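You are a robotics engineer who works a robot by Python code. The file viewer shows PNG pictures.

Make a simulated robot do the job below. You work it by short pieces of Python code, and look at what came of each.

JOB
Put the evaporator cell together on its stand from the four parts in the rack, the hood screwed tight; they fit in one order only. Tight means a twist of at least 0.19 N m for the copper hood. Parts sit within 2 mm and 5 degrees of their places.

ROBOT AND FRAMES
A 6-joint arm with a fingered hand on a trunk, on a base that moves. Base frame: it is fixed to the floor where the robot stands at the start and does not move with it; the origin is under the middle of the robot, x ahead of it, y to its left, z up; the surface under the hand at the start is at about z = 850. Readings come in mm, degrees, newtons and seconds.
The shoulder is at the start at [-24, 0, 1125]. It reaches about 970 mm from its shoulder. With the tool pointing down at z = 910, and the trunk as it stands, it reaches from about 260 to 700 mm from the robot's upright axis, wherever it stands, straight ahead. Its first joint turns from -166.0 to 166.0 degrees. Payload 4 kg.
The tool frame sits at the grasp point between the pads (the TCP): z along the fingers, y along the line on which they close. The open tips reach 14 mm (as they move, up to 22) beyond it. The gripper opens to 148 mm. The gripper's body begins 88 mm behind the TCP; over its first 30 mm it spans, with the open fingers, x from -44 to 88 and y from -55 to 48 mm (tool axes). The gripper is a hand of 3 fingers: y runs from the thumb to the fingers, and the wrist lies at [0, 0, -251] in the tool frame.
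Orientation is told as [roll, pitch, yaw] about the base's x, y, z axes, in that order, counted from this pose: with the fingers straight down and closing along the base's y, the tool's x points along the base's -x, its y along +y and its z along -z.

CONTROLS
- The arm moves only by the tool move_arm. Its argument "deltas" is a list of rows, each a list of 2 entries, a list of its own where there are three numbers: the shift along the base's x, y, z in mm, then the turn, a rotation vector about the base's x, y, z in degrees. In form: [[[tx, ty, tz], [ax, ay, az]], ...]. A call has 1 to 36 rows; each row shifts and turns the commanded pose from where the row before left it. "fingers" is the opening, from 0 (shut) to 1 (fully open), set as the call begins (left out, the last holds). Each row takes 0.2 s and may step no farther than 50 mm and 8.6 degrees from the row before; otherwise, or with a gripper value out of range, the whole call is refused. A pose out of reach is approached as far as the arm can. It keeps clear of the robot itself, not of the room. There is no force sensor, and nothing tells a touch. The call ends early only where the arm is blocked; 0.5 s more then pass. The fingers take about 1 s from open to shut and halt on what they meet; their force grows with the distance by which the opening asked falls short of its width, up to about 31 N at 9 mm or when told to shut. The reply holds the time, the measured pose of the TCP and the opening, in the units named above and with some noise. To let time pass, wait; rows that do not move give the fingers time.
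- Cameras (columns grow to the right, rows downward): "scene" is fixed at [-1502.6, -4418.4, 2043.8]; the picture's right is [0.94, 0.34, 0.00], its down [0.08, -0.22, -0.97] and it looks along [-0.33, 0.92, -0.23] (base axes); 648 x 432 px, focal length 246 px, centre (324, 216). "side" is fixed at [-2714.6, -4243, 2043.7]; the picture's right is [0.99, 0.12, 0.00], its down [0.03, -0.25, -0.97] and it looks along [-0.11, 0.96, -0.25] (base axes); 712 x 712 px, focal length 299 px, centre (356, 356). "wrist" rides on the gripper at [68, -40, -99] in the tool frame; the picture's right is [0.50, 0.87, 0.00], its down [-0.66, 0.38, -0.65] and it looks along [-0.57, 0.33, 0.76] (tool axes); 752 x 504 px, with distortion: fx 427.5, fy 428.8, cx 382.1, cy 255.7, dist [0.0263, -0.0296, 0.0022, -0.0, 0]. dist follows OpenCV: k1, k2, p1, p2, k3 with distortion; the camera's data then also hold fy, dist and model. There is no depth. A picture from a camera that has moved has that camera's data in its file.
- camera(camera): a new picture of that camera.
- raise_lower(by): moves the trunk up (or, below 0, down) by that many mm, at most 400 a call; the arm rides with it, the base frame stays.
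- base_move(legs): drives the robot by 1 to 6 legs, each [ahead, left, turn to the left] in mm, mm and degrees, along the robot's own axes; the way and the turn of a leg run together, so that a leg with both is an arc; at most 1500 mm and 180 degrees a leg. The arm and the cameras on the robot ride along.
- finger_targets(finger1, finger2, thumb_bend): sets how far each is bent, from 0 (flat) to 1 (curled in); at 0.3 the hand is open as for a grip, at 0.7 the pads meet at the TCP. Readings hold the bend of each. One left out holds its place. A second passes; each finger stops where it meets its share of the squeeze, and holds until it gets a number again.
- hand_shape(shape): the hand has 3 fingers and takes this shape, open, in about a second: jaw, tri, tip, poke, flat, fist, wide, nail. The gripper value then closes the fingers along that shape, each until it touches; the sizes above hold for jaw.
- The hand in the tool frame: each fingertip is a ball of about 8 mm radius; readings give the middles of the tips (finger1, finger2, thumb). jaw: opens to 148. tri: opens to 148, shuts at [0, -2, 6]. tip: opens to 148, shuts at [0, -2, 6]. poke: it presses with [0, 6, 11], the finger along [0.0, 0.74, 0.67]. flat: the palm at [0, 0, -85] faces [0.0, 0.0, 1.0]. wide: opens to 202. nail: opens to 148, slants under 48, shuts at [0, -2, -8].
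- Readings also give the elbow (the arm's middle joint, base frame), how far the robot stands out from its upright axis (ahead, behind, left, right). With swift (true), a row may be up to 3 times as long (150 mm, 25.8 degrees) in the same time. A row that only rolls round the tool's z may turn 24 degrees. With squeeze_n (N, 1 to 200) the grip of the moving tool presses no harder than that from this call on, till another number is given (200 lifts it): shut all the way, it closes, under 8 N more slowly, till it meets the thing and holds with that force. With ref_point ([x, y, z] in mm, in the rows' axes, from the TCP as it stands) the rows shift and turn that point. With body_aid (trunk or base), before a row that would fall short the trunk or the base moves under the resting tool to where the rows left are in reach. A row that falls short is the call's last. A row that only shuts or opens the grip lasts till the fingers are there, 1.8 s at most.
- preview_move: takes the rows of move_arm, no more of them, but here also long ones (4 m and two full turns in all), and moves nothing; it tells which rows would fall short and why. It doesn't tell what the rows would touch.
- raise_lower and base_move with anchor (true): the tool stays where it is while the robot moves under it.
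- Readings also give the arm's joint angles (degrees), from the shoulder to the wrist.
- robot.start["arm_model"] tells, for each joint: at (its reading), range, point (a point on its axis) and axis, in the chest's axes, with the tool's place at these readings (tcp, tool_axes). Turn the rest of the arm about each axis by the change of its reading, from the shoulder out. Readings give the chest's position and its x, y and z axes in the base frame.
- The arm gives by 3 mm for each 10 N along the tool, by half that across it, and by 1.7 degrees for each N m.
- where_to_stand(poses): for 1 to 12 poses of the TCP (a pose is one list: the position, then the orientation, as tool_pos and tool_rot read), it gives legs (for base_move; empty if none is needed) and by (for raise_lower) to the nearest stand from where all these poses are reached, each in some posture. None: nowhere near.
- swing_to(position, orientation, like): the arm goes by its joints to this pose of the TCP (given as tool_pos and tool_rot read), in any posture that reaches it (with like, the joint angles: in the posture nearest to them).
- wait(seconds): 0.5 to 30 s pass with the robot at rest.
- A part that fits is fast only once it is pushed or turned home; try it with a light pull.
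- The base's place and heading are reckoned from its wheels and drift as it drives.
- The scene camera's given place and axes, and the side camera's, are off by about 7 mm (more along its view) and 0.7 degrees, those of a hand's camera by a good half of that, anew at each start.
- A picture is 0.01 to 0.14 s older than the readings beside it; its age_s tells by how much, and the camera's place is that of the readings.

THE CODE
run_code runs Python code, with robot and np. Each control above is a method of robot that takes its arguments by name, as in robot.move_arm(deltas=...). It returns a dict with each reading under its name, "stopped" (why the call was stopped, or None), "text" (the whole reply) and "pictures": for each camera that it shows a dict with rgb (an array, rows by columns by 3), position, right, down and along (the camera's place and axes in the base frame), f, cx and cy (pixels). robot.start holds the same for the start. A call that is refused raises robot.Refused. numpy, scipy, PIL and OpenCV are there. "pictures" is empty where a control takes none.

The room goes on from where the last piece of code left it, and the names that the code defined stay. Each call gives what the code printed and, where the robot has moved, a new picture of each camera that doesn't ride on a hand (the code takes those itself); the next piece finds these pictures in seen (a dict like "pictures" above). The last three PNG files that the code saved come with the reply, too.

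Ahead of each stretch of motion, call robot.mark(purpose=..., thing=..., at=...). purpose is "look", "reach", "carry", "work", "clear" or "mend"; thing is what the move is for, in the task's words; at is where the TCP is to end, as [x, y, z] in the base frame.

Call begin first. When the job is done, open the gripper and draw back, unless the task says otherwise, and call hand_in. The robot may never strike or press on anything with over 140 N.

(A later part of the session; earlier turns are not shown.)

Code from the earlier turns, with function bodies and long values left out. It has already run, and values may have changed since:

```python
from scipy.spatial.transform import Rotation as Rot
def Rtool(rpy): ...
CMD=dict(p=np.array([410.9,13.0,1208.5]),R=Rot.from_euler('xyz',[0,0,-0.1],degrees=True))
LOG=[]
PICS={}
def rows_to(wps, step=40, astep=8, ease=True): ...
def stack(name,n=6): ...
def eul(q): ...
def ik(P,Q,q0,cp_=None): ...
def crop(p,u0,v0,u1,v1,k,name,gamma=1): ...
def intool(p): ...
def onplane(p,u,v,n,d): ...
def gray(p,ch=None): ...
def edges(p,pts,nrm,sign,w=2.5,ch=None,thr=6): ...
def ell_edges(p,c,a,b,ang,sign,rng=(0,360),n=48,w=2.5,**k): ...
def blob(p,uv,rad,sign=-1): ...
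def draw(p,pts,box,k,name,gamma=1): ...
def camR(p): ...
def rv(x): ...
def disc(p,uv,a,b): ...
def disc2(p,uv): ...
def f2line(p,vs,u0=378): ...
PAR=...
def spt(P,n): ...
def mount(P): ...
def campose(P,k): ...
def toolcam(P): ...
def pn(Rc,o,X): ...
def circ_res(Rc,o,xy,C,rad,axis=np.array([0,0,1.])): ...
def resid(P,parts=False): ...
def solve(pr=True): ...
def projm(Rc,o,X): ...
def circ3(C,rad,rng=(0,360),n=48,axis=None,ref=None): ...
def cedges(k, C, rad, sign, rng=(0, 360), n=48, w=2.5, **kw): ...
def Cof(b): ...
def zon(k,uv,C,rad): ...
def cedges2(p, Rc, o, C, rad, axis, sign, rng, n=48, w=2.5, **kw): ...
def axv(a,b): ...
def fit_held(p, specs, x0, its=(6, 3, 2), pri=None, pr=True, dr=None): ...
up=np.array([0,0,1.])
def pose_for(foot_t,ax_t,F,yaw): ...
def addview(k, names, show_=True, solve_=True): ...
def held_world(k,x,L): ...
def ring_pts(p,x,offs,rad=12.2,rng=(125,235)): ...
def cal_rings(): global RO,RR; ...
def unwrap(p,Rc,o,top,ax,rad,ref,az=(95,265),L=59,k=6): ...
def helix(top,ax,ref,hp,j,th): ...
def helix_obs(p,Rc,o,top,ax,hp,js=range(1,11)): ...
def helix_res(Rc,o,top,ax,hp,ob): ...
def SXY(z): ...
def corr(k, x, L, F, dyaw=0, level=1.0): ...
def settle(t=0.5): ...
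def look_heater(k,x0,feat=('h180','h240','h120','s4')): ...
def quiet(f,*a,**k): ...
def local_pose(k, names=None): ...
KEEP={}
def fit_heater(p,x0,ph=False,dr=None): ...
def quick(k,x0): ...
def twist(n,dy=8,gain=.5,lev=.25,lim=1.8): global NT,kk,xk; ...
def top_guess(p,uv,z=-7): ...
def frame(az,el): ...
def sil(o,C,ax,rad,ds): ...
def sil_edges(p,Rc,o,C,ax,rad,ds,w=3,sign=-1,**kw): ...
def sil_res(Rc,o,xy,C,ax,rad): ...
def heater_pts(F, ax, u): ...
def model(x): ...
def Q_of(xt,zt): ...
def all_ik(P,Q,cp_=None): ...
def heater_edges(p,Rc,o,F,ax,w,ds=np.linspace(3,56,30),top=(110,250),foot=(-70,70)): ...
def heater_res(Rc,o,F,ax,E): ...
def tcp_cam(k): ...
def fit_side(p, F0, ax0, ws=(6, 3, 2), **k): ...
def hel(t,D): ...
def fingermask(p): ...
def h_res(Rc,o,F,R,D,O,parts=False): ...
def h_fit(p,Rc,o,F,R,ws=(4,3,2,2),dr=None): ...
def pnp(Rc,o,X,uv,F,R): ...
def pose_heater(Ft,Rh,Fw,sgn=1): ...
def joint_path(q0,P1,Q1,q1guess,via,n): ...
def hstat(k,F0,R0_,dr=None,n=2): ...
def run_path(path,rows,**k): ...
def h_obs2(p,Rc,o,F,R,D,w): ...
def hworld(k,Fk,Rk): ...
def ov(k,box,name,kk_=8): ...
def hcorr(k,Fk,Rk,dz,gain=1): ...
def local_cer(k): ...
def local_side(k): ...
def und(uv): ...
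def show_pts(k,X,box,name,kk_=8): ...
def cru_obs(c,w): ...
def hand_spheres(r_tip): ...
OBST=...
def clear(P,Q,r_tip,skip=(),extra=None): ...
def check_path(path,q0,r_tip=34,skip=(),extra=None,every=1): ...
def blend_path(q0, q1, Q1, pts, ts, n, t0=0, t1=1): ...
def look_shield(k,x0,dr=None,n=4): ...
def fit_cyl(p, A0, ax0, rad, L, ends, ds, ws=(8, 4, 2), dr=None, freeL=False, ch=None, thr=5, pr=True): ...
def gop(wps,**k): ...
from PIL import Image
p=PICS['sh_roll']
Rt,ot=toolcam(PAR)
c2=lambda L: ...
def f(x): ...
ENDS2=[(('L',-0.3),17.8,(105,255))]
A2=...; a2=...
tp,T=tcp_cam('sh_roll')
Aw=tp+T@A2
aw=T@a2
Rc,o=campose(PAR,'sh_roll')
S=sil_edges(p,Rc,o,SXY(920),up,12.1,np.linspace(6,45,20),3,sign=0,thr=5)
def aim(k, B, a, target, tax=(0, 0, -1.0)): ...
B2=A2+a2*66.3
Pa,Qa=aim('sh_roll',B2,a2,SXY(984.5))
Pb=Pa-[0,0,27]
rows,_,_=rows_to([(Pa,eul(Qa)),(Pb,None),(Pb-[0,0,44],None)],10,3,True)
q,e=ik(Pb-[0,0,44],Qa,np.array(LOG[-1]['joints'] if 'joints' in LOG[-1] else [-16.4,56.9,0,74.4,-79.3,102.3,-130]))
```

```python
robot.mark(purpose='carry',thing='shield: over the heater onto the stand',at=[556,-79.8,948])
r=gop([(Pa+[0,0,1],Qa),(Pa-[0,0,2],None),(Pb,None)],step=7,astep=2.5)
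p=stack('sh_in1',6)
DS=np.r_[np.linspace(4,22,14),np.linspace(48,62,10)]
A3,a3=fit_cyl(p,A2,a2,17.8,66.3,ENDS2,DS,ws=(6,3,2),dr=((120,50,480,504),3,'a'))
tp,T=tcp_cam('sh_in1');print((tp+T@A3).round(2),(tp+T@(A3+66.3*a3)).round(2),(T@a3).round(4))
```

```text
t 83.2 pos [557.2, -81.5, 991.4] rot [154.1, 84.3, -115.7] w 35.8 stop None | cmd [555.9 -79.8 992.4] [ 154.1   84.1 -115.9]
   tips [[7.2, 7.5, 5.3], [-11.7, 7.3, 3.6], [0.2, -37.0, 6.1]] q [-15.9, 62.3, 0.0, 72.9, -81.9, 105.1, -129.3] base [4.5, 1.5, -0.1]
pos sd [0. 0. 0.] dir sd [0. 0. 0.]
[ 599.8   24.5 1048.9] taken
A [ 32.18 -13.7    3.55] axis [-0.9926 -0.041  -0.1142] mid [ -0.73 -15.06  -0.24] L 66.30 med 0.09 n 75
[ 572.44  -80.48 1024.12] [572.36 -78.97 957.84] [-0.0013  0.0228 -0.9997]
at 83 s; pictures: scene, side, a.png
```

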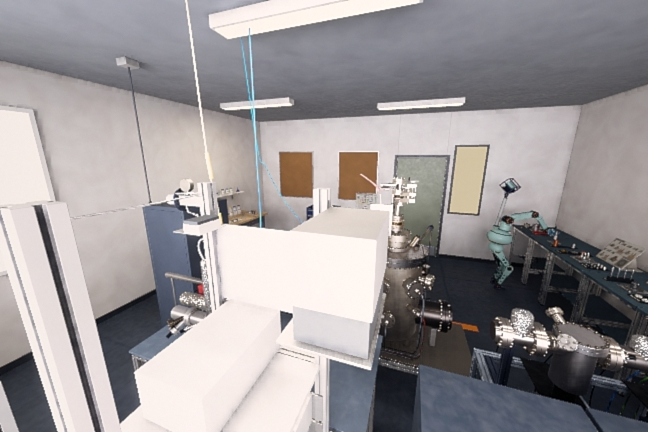

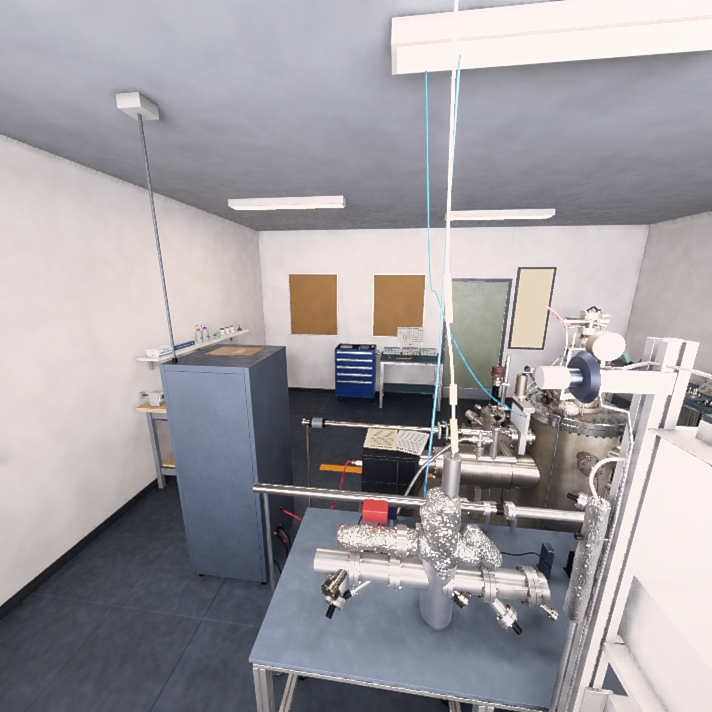

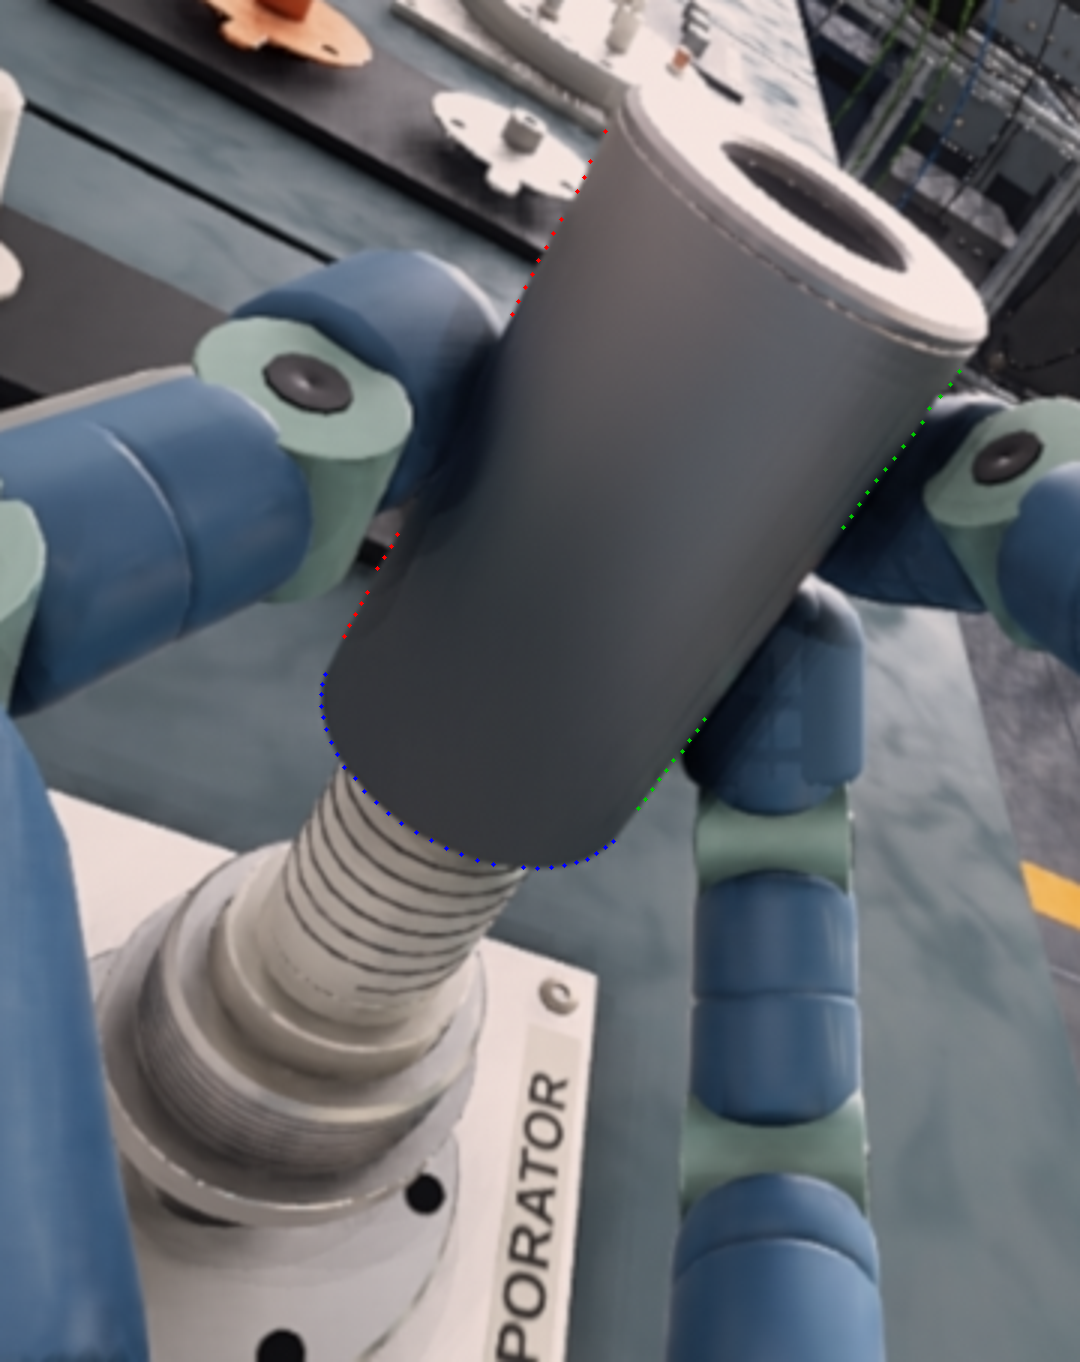

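```python
def view_fit(k,names,circs,dr=None):
    # camera pose from holes plus the stand's circles
    local_pose(k,names);p=PICS[k];ks=[k+'_%d'%i for i in range(6)];Rc,o=campose(PAR,k)
    E=[cedges2(p,Rc,o,SXY(z),r_,up,sg,rng,n=24,w=2.5,thr=4) for z,r_,sg,rng in circs]
    print([ (len(e),np.median(circ_res(Rc,o,und(e),SXY(c[0]),c[1])).round(2)) for e,c in zip(E,circs) if len(e)])
    if dr: draw(p,E+[np.array(list(KEEP[k].values()))],*dr)
print(local_pose('sh_in1',['h120','h180','s1']),[round(PAR['sh_in1_%d'%i],2) for i in range(6)])
tp,T=tcp_cam('sh_in1');print(tp.round(2),(tp+T@A3).round(2),(tp+T@(A3+66.3*a3)).round(2),(T@a3).round(4))
Rc,o=campose(PAR,'sh_in1')
draw(p,[projm(Rc,o,circ3(SXY(919.8),15.35)),projm(Rc,o,circ3(SXY(913.8),20)),projm(Rc,o,circ3(SXY(900),23.5)),np.array(list(KEEP['sh_in1'].values()))],(150,290,330,504),6,'a')
```

```text
0.387361095243973 [np.float64(0.34), np.float64(0.19), np.float64(0.48), np.float64(-0.1), np.float64(0.04), np.float64(-0.0)]
[557.68 -79.79 993.05] [ 572.76  -80.33 1024.8 ] [572.63 -78.92 958.52] [-0.0019  0.0211 -0.9998]
at 83 s; pictures: a.png
```

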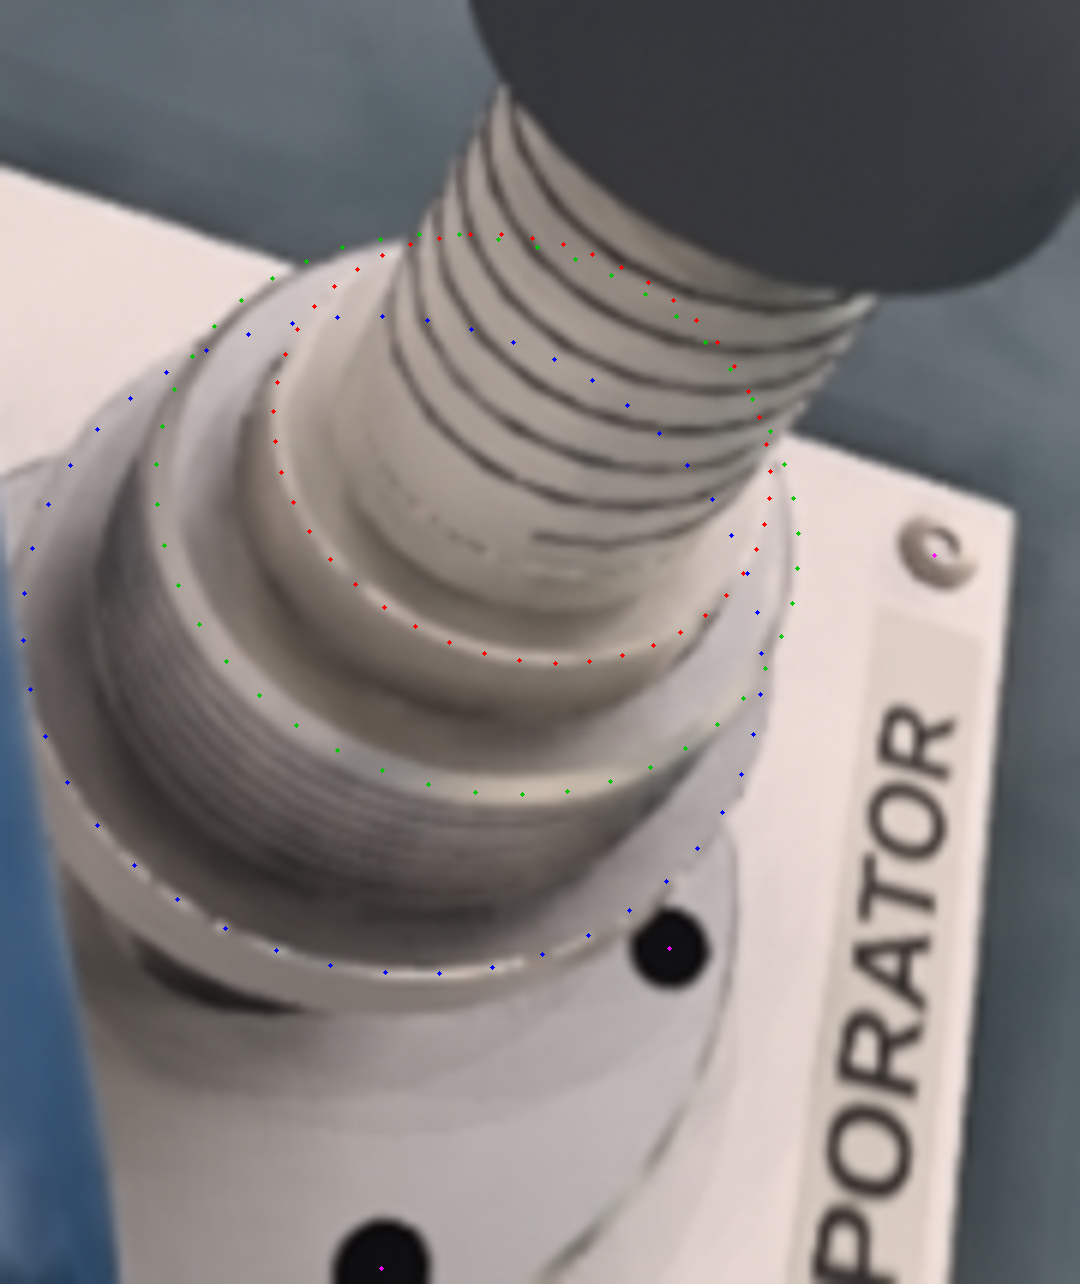

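```python
Pa,Qa=aim('sh_in1',A3+66.3*a3,a3,SXY(924))
print(Pa)
r=gop([(Pa,Qa)],step=9,astep=2.5)
p=stack('sh_in2',6)
A4,a4=fit_cyl(p,A3,a3,17.8,66.3,ENDS2,DS,ws=(6,3,2))
print(local_pose('sh_in2',['h120','h180','s1']),[round(PAR['sh_in2_%d'%i],2) for i in range(6)])
tp,T=tcp_cam('sh_in2');print(tp.round(2),(tp+T@A4).round(2),(tp+T@(A4+66.3*a4)).round(2),(T@a4).round(4))
Rc,o=campose(PAR,'sh_in2')
draw(p,[projm(Rc,o,circ3(SXY(919.8),15.35)),projm(Rc,o,circ3(SXY(913.8),20)),projm(Rc,o,circ3(SXY(900),23.5)),np.array(list(KEEP['sh_in2'].values())),projm(Rt,ot,circ3(A4+66.3*a4,17.8,(0,360),48,a4,A4-ot))],(150,250,350,504),5,'a')
Image.fromarray(p['rgb']).resize((1504,1008),Image.LANCZOS).save('b.png')
```

```text
[555.5817667  -80.59776996 957.81918721]
t 84.7 pos [557.0, -82.5, 957.9] rot [159.3, 83.1, -110.7] w 35.8 stop None | cmd [555.6 -80.6 957.8] [ 159.3   83.  -110.7]
   tips [[7.2, 7.5, 5.3], [-11.7, 7.3, 3.6], [0.2, -37.0, 6.1]] q [-15.6, 67.5, 0.0, 69.4, -82.4, 105.8, -127.8] base [4.5, 1.5, -0.1]
pos sd [0. 0. 0.] dir sd [0. 0. 0.]
[ 599.7   24.5 1012.1] taken
A [ 30.4  -13.78   3.51] axis [-0.9926 -0.0405 -0.1149] mid [ -2.5  -15.12  -0.3 ] L 66.30 med 0.15 n 69
0.34294144088628764 [np.float64(0.8), np.float64(0.16), np.float64(0.1), np.float64(-0.07), np.float64(0.02), np.float64(-0.03)]
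[557.86 -81.07 958.38] [572.97 -81.04 988.34] [572.74 -81.15 922.05] [-0.0035 -0.0016 -1.    ]
at 85 s; pictures: scene, side, a.png, b.png
```

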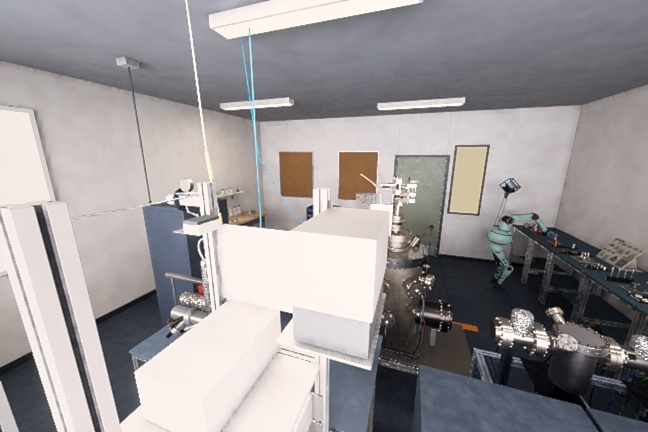

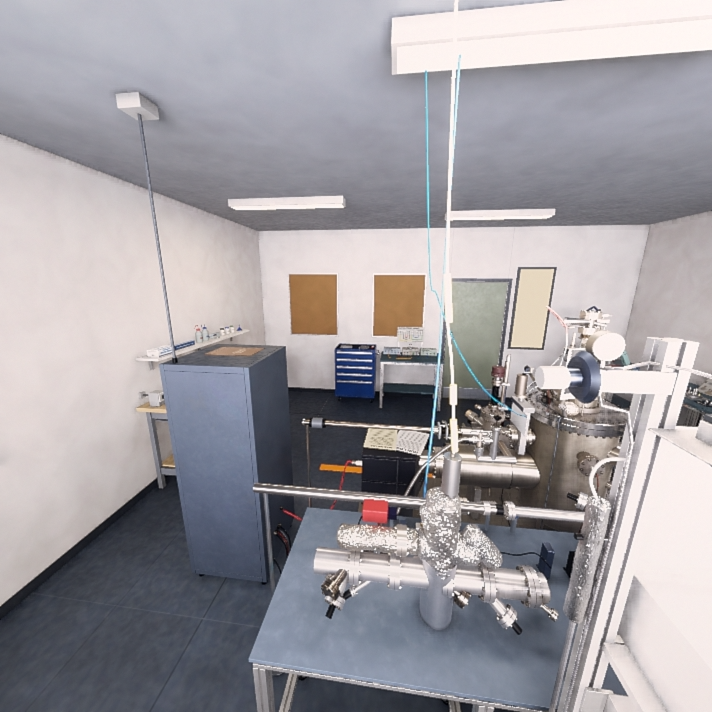

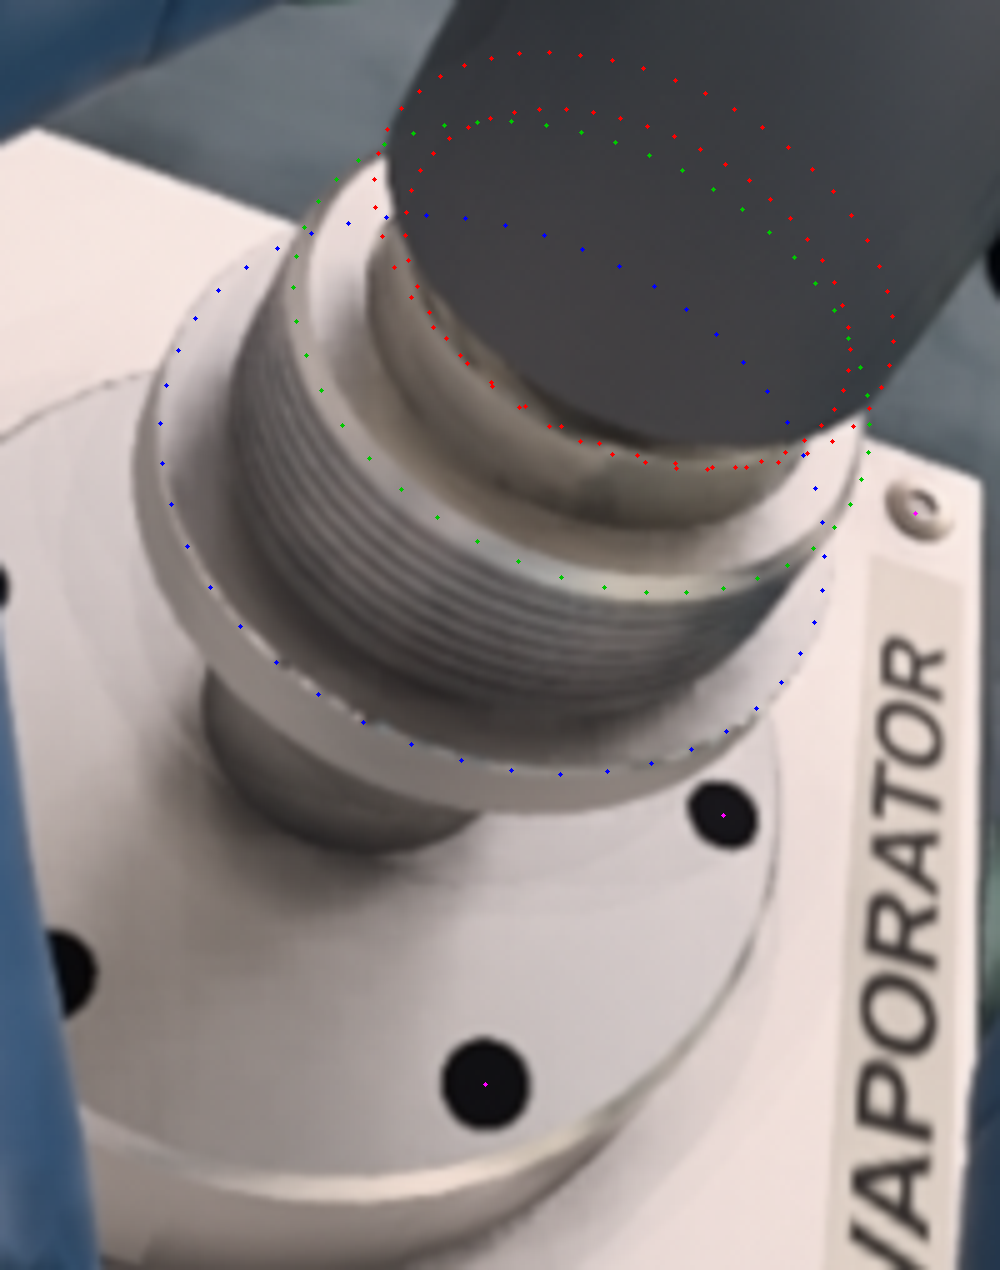

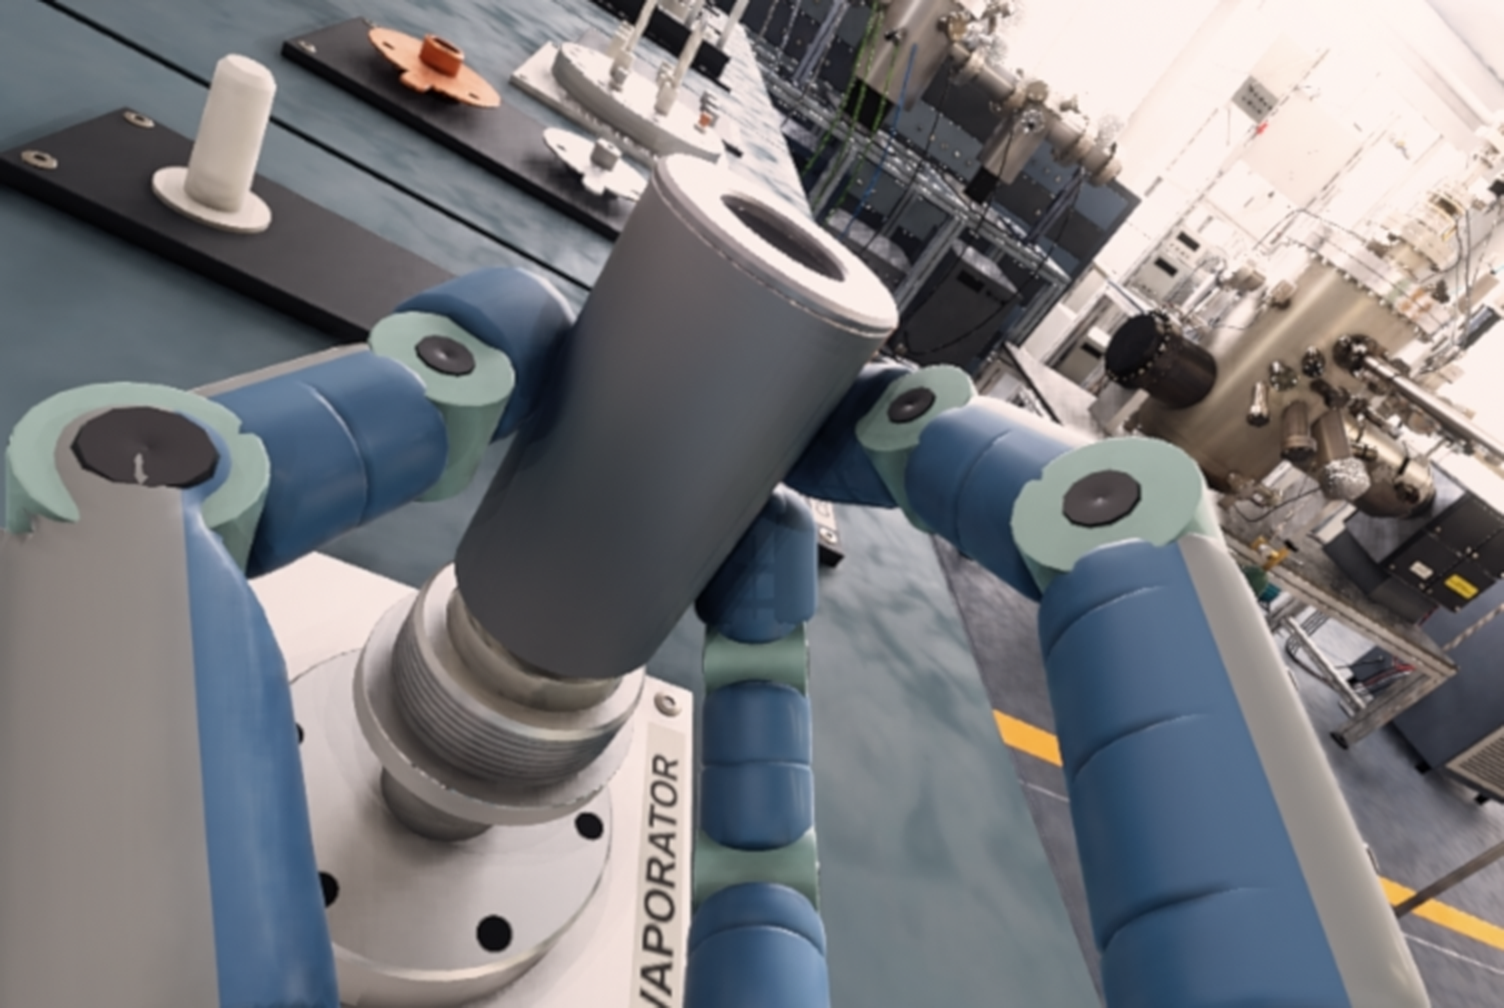

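```python
A4,a4=fit_cyl(p,A3,a3,17.8,66.3,ENDS2,DS,ws=(2,1.5))
print((tp+T@A4).round(2),(tp+T@(A4+66.3*a4)).round(2),(T@a4).round(4))
Pa,Qa=aim('sh_in2',A4+66.3*a4,a4,SXY(921.5))
print(Pa-CMD['p'],np.degrees((Qa*CMD['R'].inv()).as_rotvec()))
r=gop([(Pa,Qa),(Pa-[0,0,8.7],None)],step=2.5,astep=2.5)
p=stack('sh_in3',6)
A5,a5=fit_cyl(p,A4,a4,17.8,66.3,ENDS2,DS,ws=(3,2,1.5))
print(local_pose('sh_in3',['h120','h180','s1']),[round(PAR['sh_in3_%d'%i],2) for i in range(6)])
tp,T=tcp_cam('sh_in3');print(tp.round(2),(tp+T@A5).round(2),(tp+T@(A5+66.3*a5)).round(2),(T@a5).round(4))
Rc,o=campose(PAR,'sh_in3')
draw(p,[projm(Rc,o,circ3(SXY(913.8),17.8)),projm(Rc,o,circ3(SXY(913.8),20)),np.array(list(KEEP['sh_in3'].values()))],(150,250,350,504),5,'a')
Image.fromarray(p['rgb']).resize((1504,1008),Image.LANCZOS).save('b.png')
```

```text
A [ 31.96 -13.69   3.72] axis [-0.9924 -0.041  -0.1159] mid [ -0.94 -15.05  -0.13] L 66.30 med 0.13 n 76
[572.95 -81.07 989.92] [572.75 -81.11 923.62] [-3.e-03 -6.e-04 -1.e+00]
[-0.50957206  0.66476017 -2.16266076] [ 3.56777693e-02 -1.72171751e-01  1.27222237e-14]
t 86.0 pos [556.0, -79.8, 948.8] rot [159.3, 83.1, -110.7] w 35.8 stop None | cmd [555.1 -79.9 947. ] [ 160.5   83.1 -109.5]
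   tips [[7.2, 7.5, 5.3], [-11.7, 7.3, 3.6], [0.2, -37.0, 6.1]] q [-15.6, 68.8, 0.0, 68.5, -82.3, 105.8, -127.4] base [4.5, 1.5, -0.1]
pos sd [0. 0. 0.] dir sd [0. 0. 0.]
[ 599.6   25.5 1001.2] taken
A [ 31.97 -13.81   3.54] axis [-0.9929 -0.0409 -0.112 ] mid [ -0.95 -15.17  -0.17] L 66.30 med 0.09 n 63
0.36714614178542787 [np.float64(-0.07), np.float64(-0.26), np.float64(0.53), np.float64(-0.23), np.float64(0.05), np.float64(-0.04)]
[556.9  -80.57 948.05] [572.11 -80.35 979.58] [571.92 -80.74 913.28] [-0.0029 -0.0059 -1.    ]
at 86 s; pictures: scene, side, a.png, b.png
```

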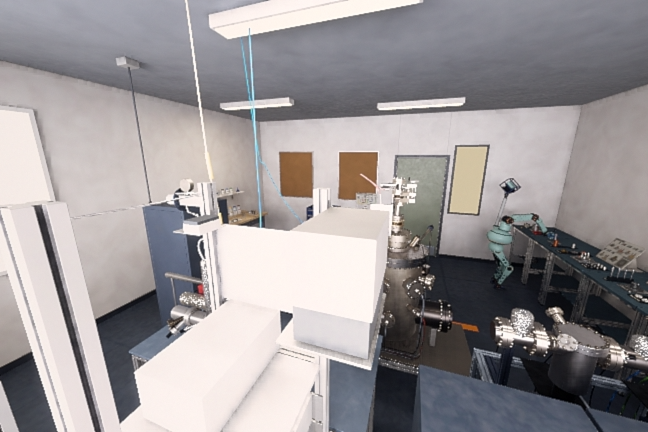

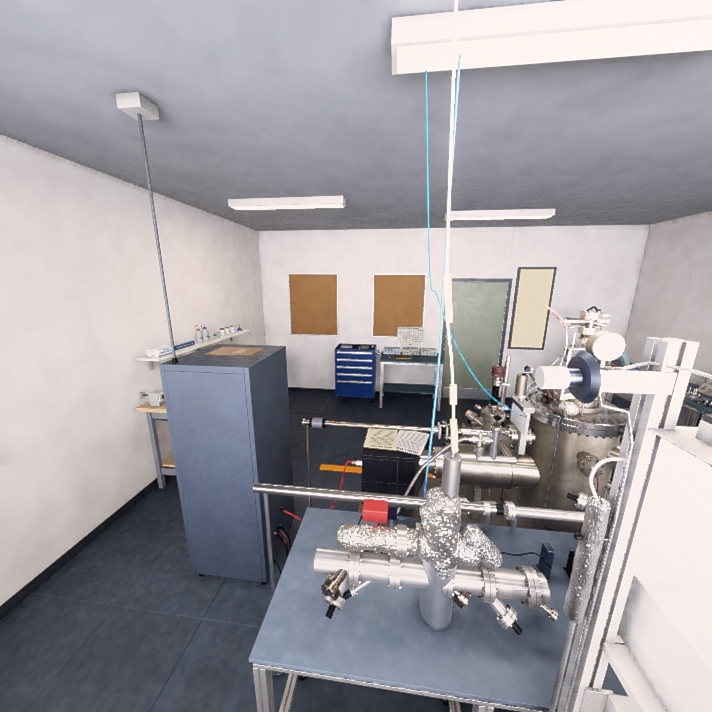

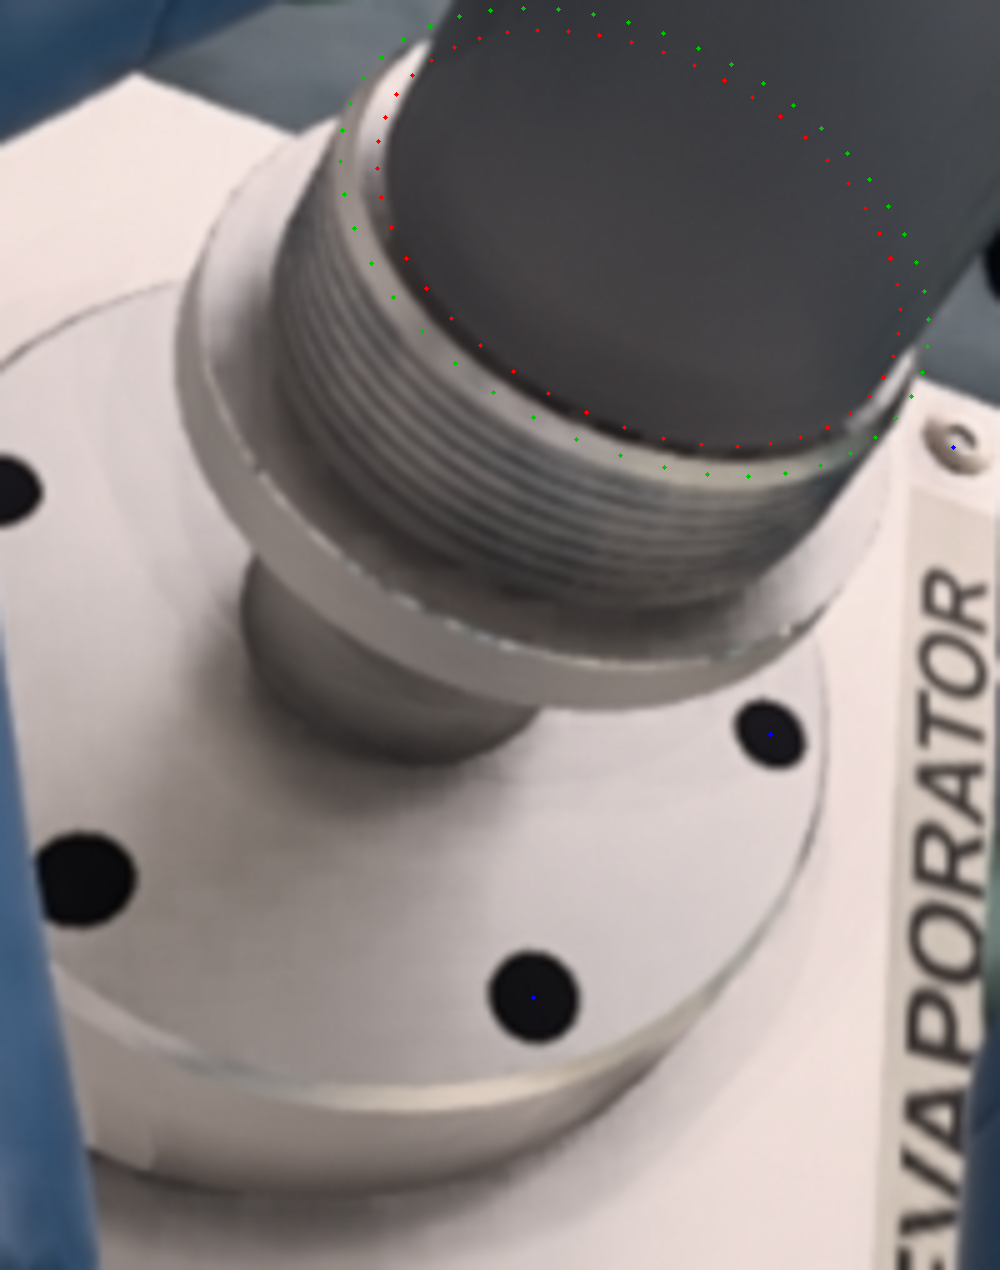

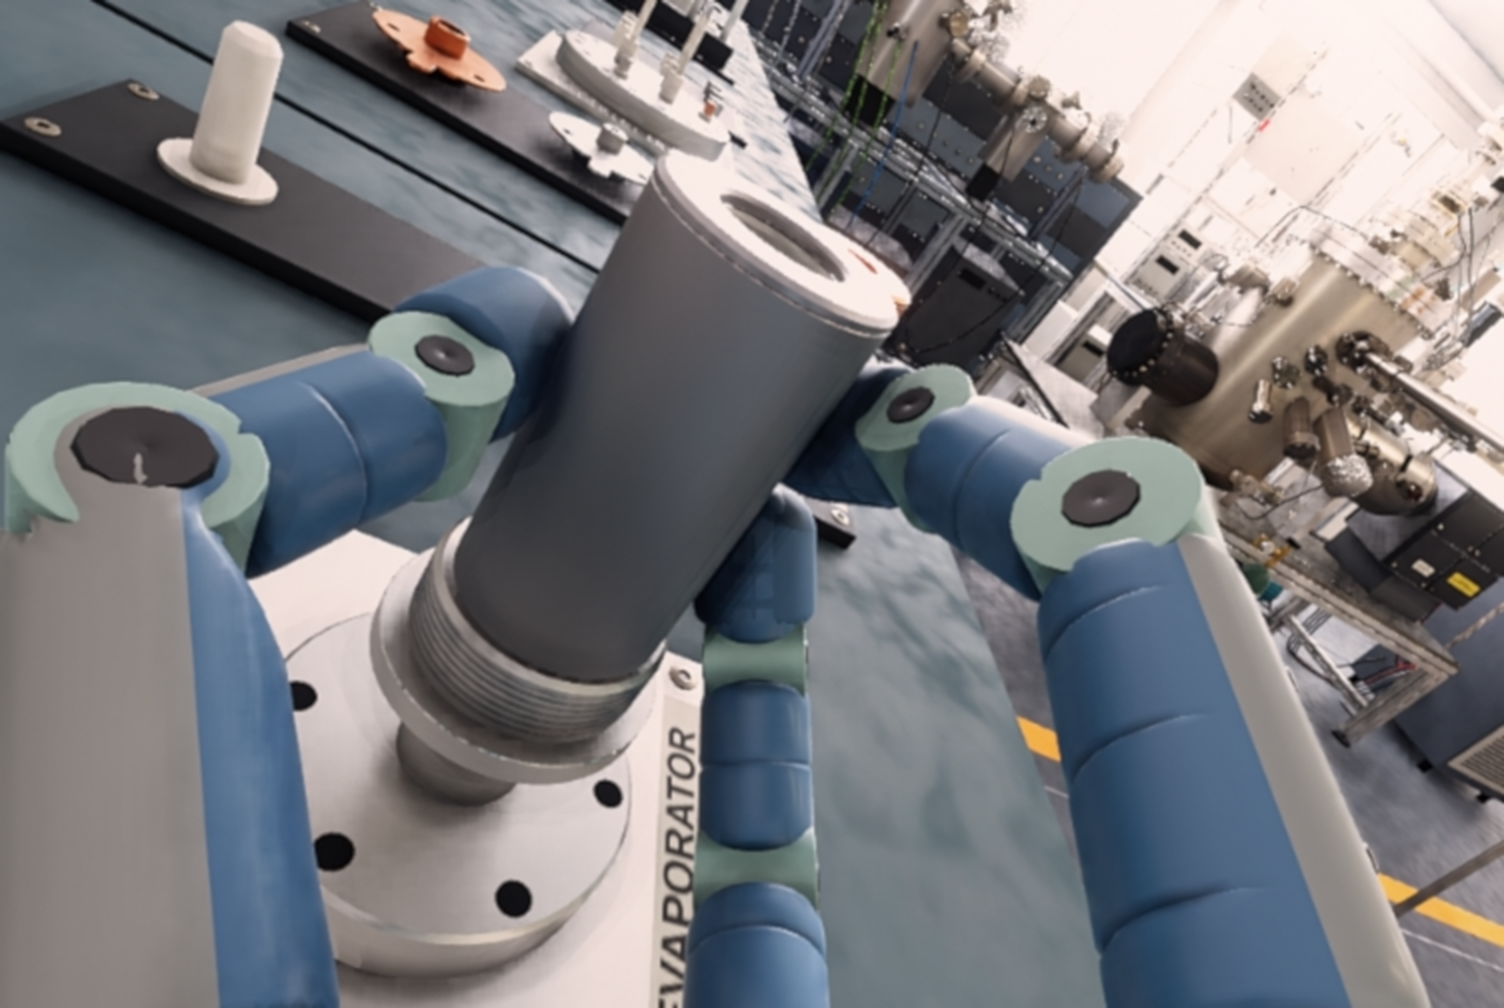

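```python
robot.mark(purpose='work',thing='shield: press home',at=(CMD['p']-[0,0,2.5]).tolist())
Pseat=CMD['p'].copy()
r=gop([(Pseat-[0,0,2.5],None)],step=1.3)
p=stack('sh_in4',6)
A6,a6=fit_cyl(p,A5,a5,17.8,66.3,ENDS2,DS,ws=(3,2,1.5))
print(local_pose('sh_in4',['h120','h180','s1']),[round(PAR['sh_in4_%d'%i],2) for i in range(6)])
tp,T=tcp_cam('sh_in4');print(tp.round(2),(tp+T@A6).round(2),(tp+T@(A6+66.3*a6)).round(2),(T@a6).round(4))
crop(p,150,250,350,504,5,'a');crop(p,300,50,480,200,6,'b')
```

```text
t 86.7 pos [556.3, -81.0, 946.7] rot [161.3, 83.0, -108.7] w 35.8 stop None | cmd [555.1 -79.9 944.5] [ 160.5   83.1 -109.5]
   tips [[7.7, 7.2, 4.5], [-11.7, 7.3, 3.6], [0.2, -37.0, 6.1]] q [-15.6, 69.0, 0.0, 68.2, -82.3, 105.9, -127.2] base [4.5, 1.5, -0.1]
pos sd [0. 0. 0.] dir sd [0. 0. 0.]
[598.5  25.5 999.8] taken
A [ 31.71 -14.12   3.54] axis [-0.9929 -0.0375 -0.1126] mid [ -1.21 -15.37  -0.19] L 66.30 med 0.2 n 74
0.23459874203092768 [np.float64(0.77), np.float64(-0.28), np.float64(0.55), np.float64(-0.33), np.float64(0.04), np.float64(-0.01)]
[556.65 -80.64 946.78] [572.05 -80.41 978.08] [571.85 -80.91 911.78] [-0.003  -0.0076 -1.    ]
at 87 s; pictures: scene, side, a.png, b.png
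```

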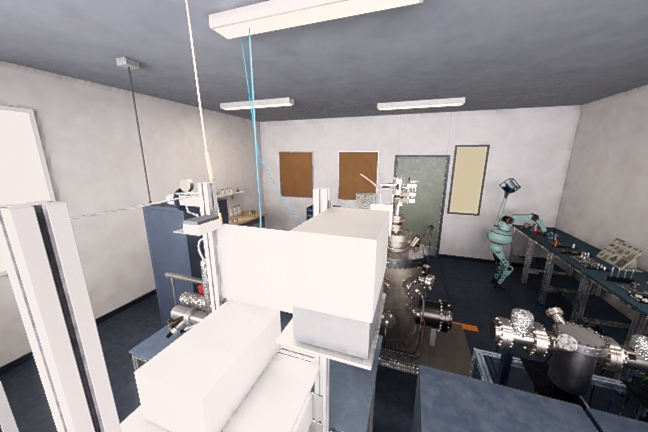

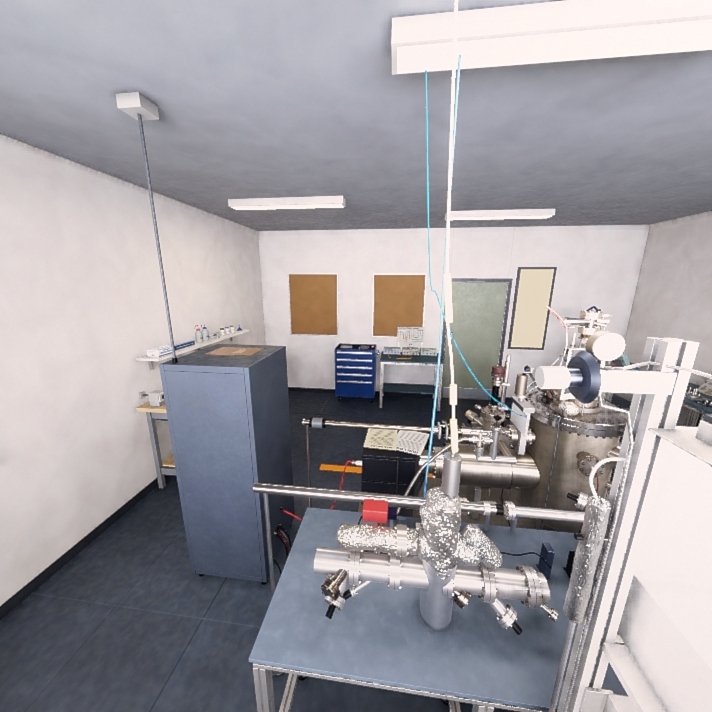

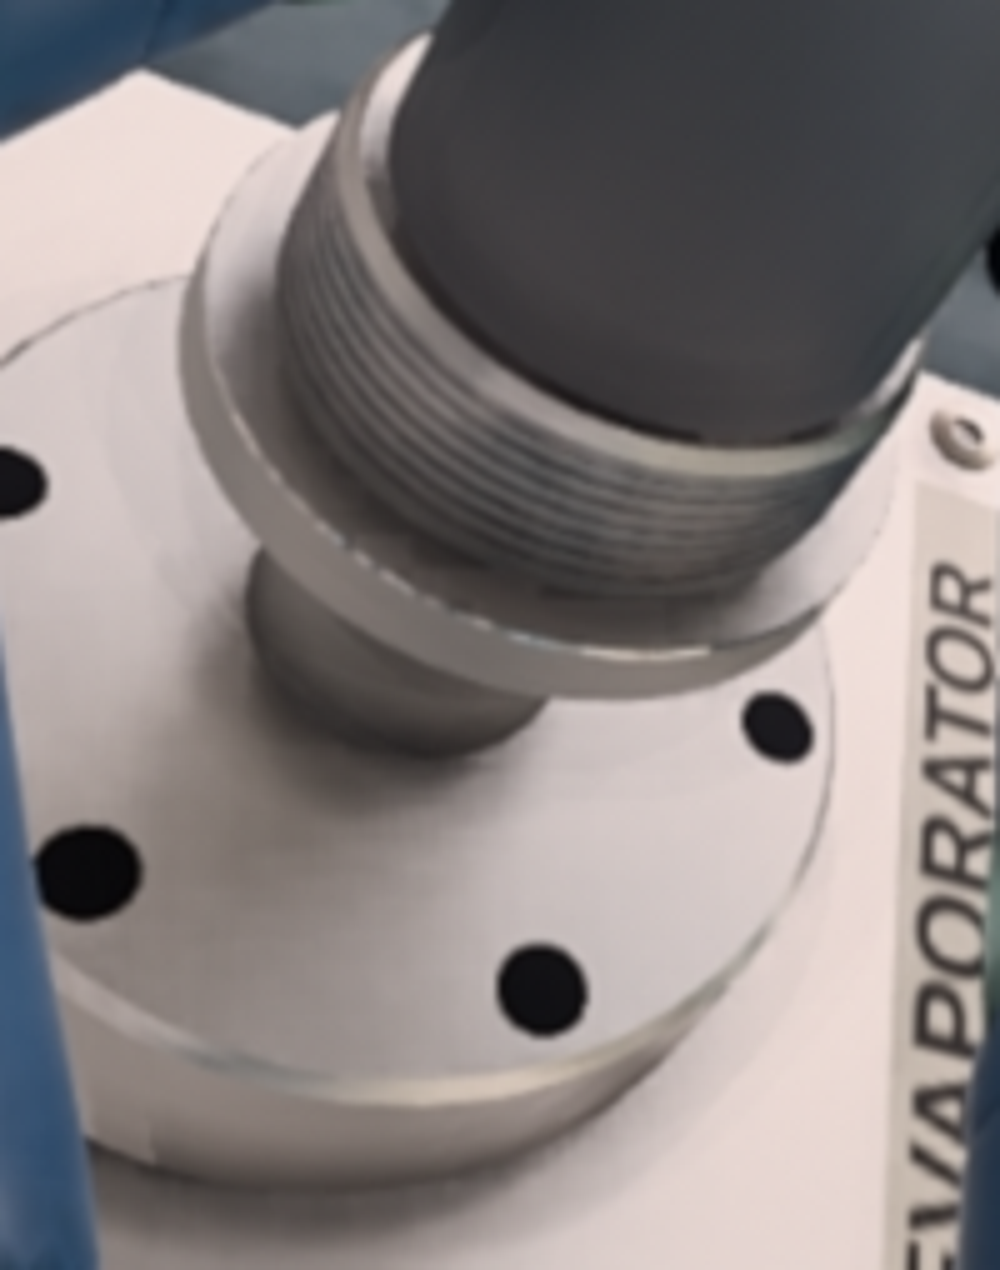

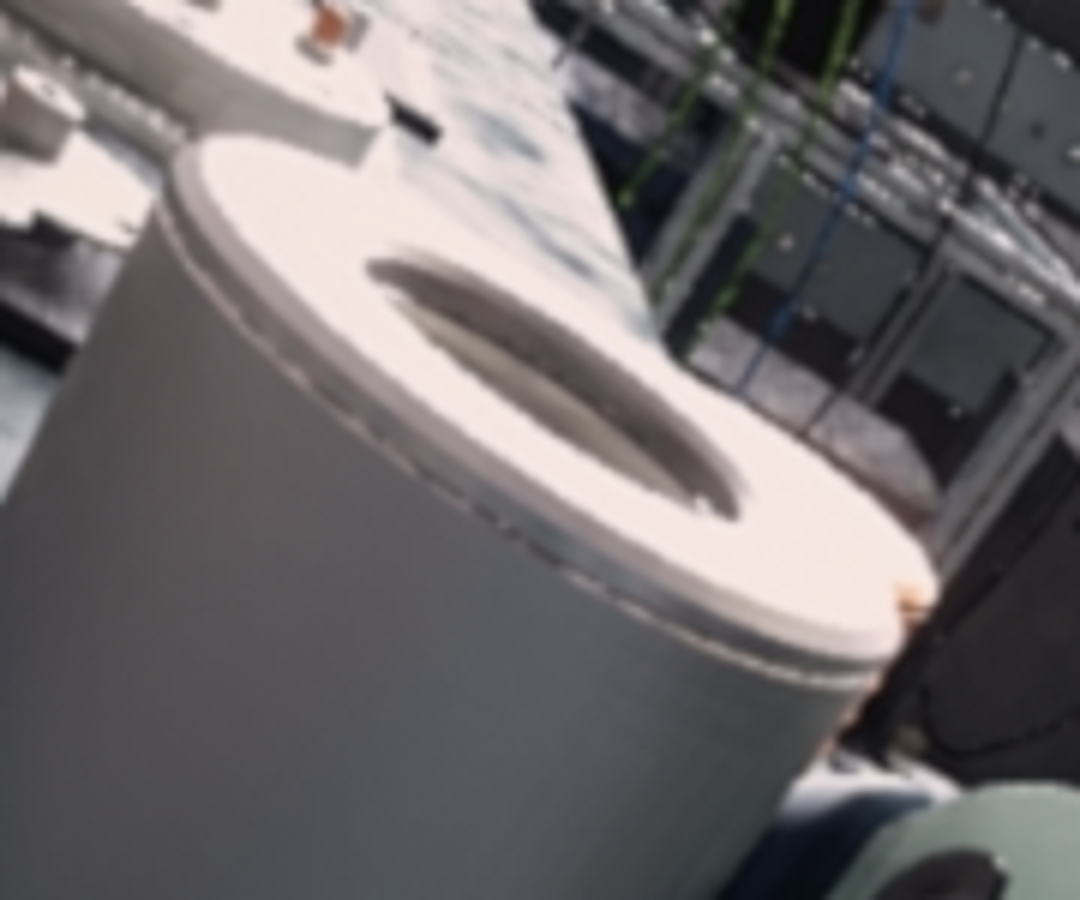

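```python
p=PICS['sh_in3']
def ray(Rc,o,uv):
    n=und(np.atleast_2d(uv))[0];return o,Rc@np.r_[n,1]
def hit(Rc,o,uv,n,d):
    o,v=ray(Rc,o,uv);t=(d-o@n)/(v@n);return o+t*v
for hw in (9,11,13):
    print(hw,'thumb joints',[hit(Rt,ot,np.array(uv)/2,np.array([1.,0,0]),hw).round(1) for uv in ((147,447),(445,355))],
     'f1',[ (lambda X:(round(X[0]*.866+X[1]*.5,1),round(X[2],1)))(hit(Rt,ot,np.array(uv)/2,np.array([.5,-.866,0]),hw)) for uv in ((1101,497),(910,404))])
print({k:v for k,v in LOG[-1].items() if k not in('pictures','text')})
print(OBST)
print(list(PICS.keys()));print({k:round(float(v),2) for k,v in PAR.items() if k[-2]!='_'})
crop(p,50,0,170,120,8,'a')
```

```text
9 thumb joints [array([  9. , -60.9, -44.8]), array([  9. , -44.5, -16.8])] f1 [(np.float64(42.3), np.float64(-41.0)), (np.float64(27.4), np.float64(-14.4))]
11 thumb joints [array([ 11. , -60.1, -46.6]), array([ 11. , -44.3, -19.6])] f1 [(np.float64(42.3), np.float64(-43.0)), (np.float64(27.8), np.float64(-17.4))]
13 thumb joints [array([ 13. , -59.4, -48.5]), array([ 13. , -44.1, -22.4])] f1 [(np.float64(42.2), np.float64(-45.0)), (np.float64(28.3), np.float64(-20.3))]
{'stopped': None, 'time': 86.7, 'tool_pos': [556.3, -81.0, 946.7], 'tool_rot': [161.3, 83.0, -108.7], 'grip_width': 35.8, 'shape': 'jaw', 'bend': [0.69, 0.68, 0.54], 'fingertips': [[7.7, 7.2, 4.5], [-11.7, 7.3, 3.6], [0.2, -37.0, 6.1]], 'joint angles': [-15.6, 69.0, 0.0, 68.2, -82.3, 105.9, -127.2], 'elbow': [335.3, 95.9, 1180.4], "joints allow a turn about the tool's z of": [300.0, -40.0], 'trunk travel left (down, up)': [-275.0, 42.0], 'robot x, y, heading': [4.5, 1.5, -0.1], 'stands out': [631.0, 278.0, 360.0, 260.0], 'chest position': [-54.4, 0.3, 1129.5], 'chest axes': [[0.9913, 0.0, -0.1318], [0.0, 1.0, 0.0], [0.1318, 0.0, 0.9913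]]}
{'flange': (572.4, -80.5, 35, 871), 'head': (572.4, -80.5, 23.5, 914), 'heater': (572.4, -80.5, 12.2, 978), 'hood': (495.8, -279.6, 24, 942), 'cruc': (695.8, -278.6, 8.5, 909), 'lip': (695.8, -278.6, 17, 860), 'riser': (562, -280.5, 14.5, 868)}
['w0', 'w1', 'w2', 'w3', 'w4', 'w5', 'w6', 'w7', 'w8', 'w9', 't1', 't2', 't3', 't3b', 't4', 't5', 'u0', 'u1', 'u2', 'u3', 'u4', 'u5', 't6', 't7', 't8', 't9', 'v0', 'v1', 'v2', 'v3', 'v4', 'v5', 'v6', 'v7', 'v7b', 'v8', 'v9', 'v10', 'v11', 'v12', 'x0', 'x1', 'x2', 'x3', 'x4', 'x5', 'x6', 'x7', 'x8', 'x9', 'x10', 'sh_roll', 'sh_in1', 'sh_in2', 'sh_in3', 'sh_in4']
{'mrx': 0.05, 'mry': 0.16, 'mrz': 0.45, 'mtx': 2.0, 'mty': 0.91, 'mtz': -2.18, 'sx': 572.35, 'sy': -80.42, 'syaw': -0.16, 'sa': 52.0, 'sz': 858.16, 'hr': 29.3, 'hz': 870.72, 'pa': 6.02, 'pz': 919.18, 'pyaw': -0.33, 'rx': 591.75, 'ry': -280.53, 'ryaw': -0.19, 'ra': 142.03, 'rb': 28.06, 'rz': 858.36, 'dr': 64.6, 'dz': -45.54, 'dh': 28.96}
at 87 s; pictures: a.png
```

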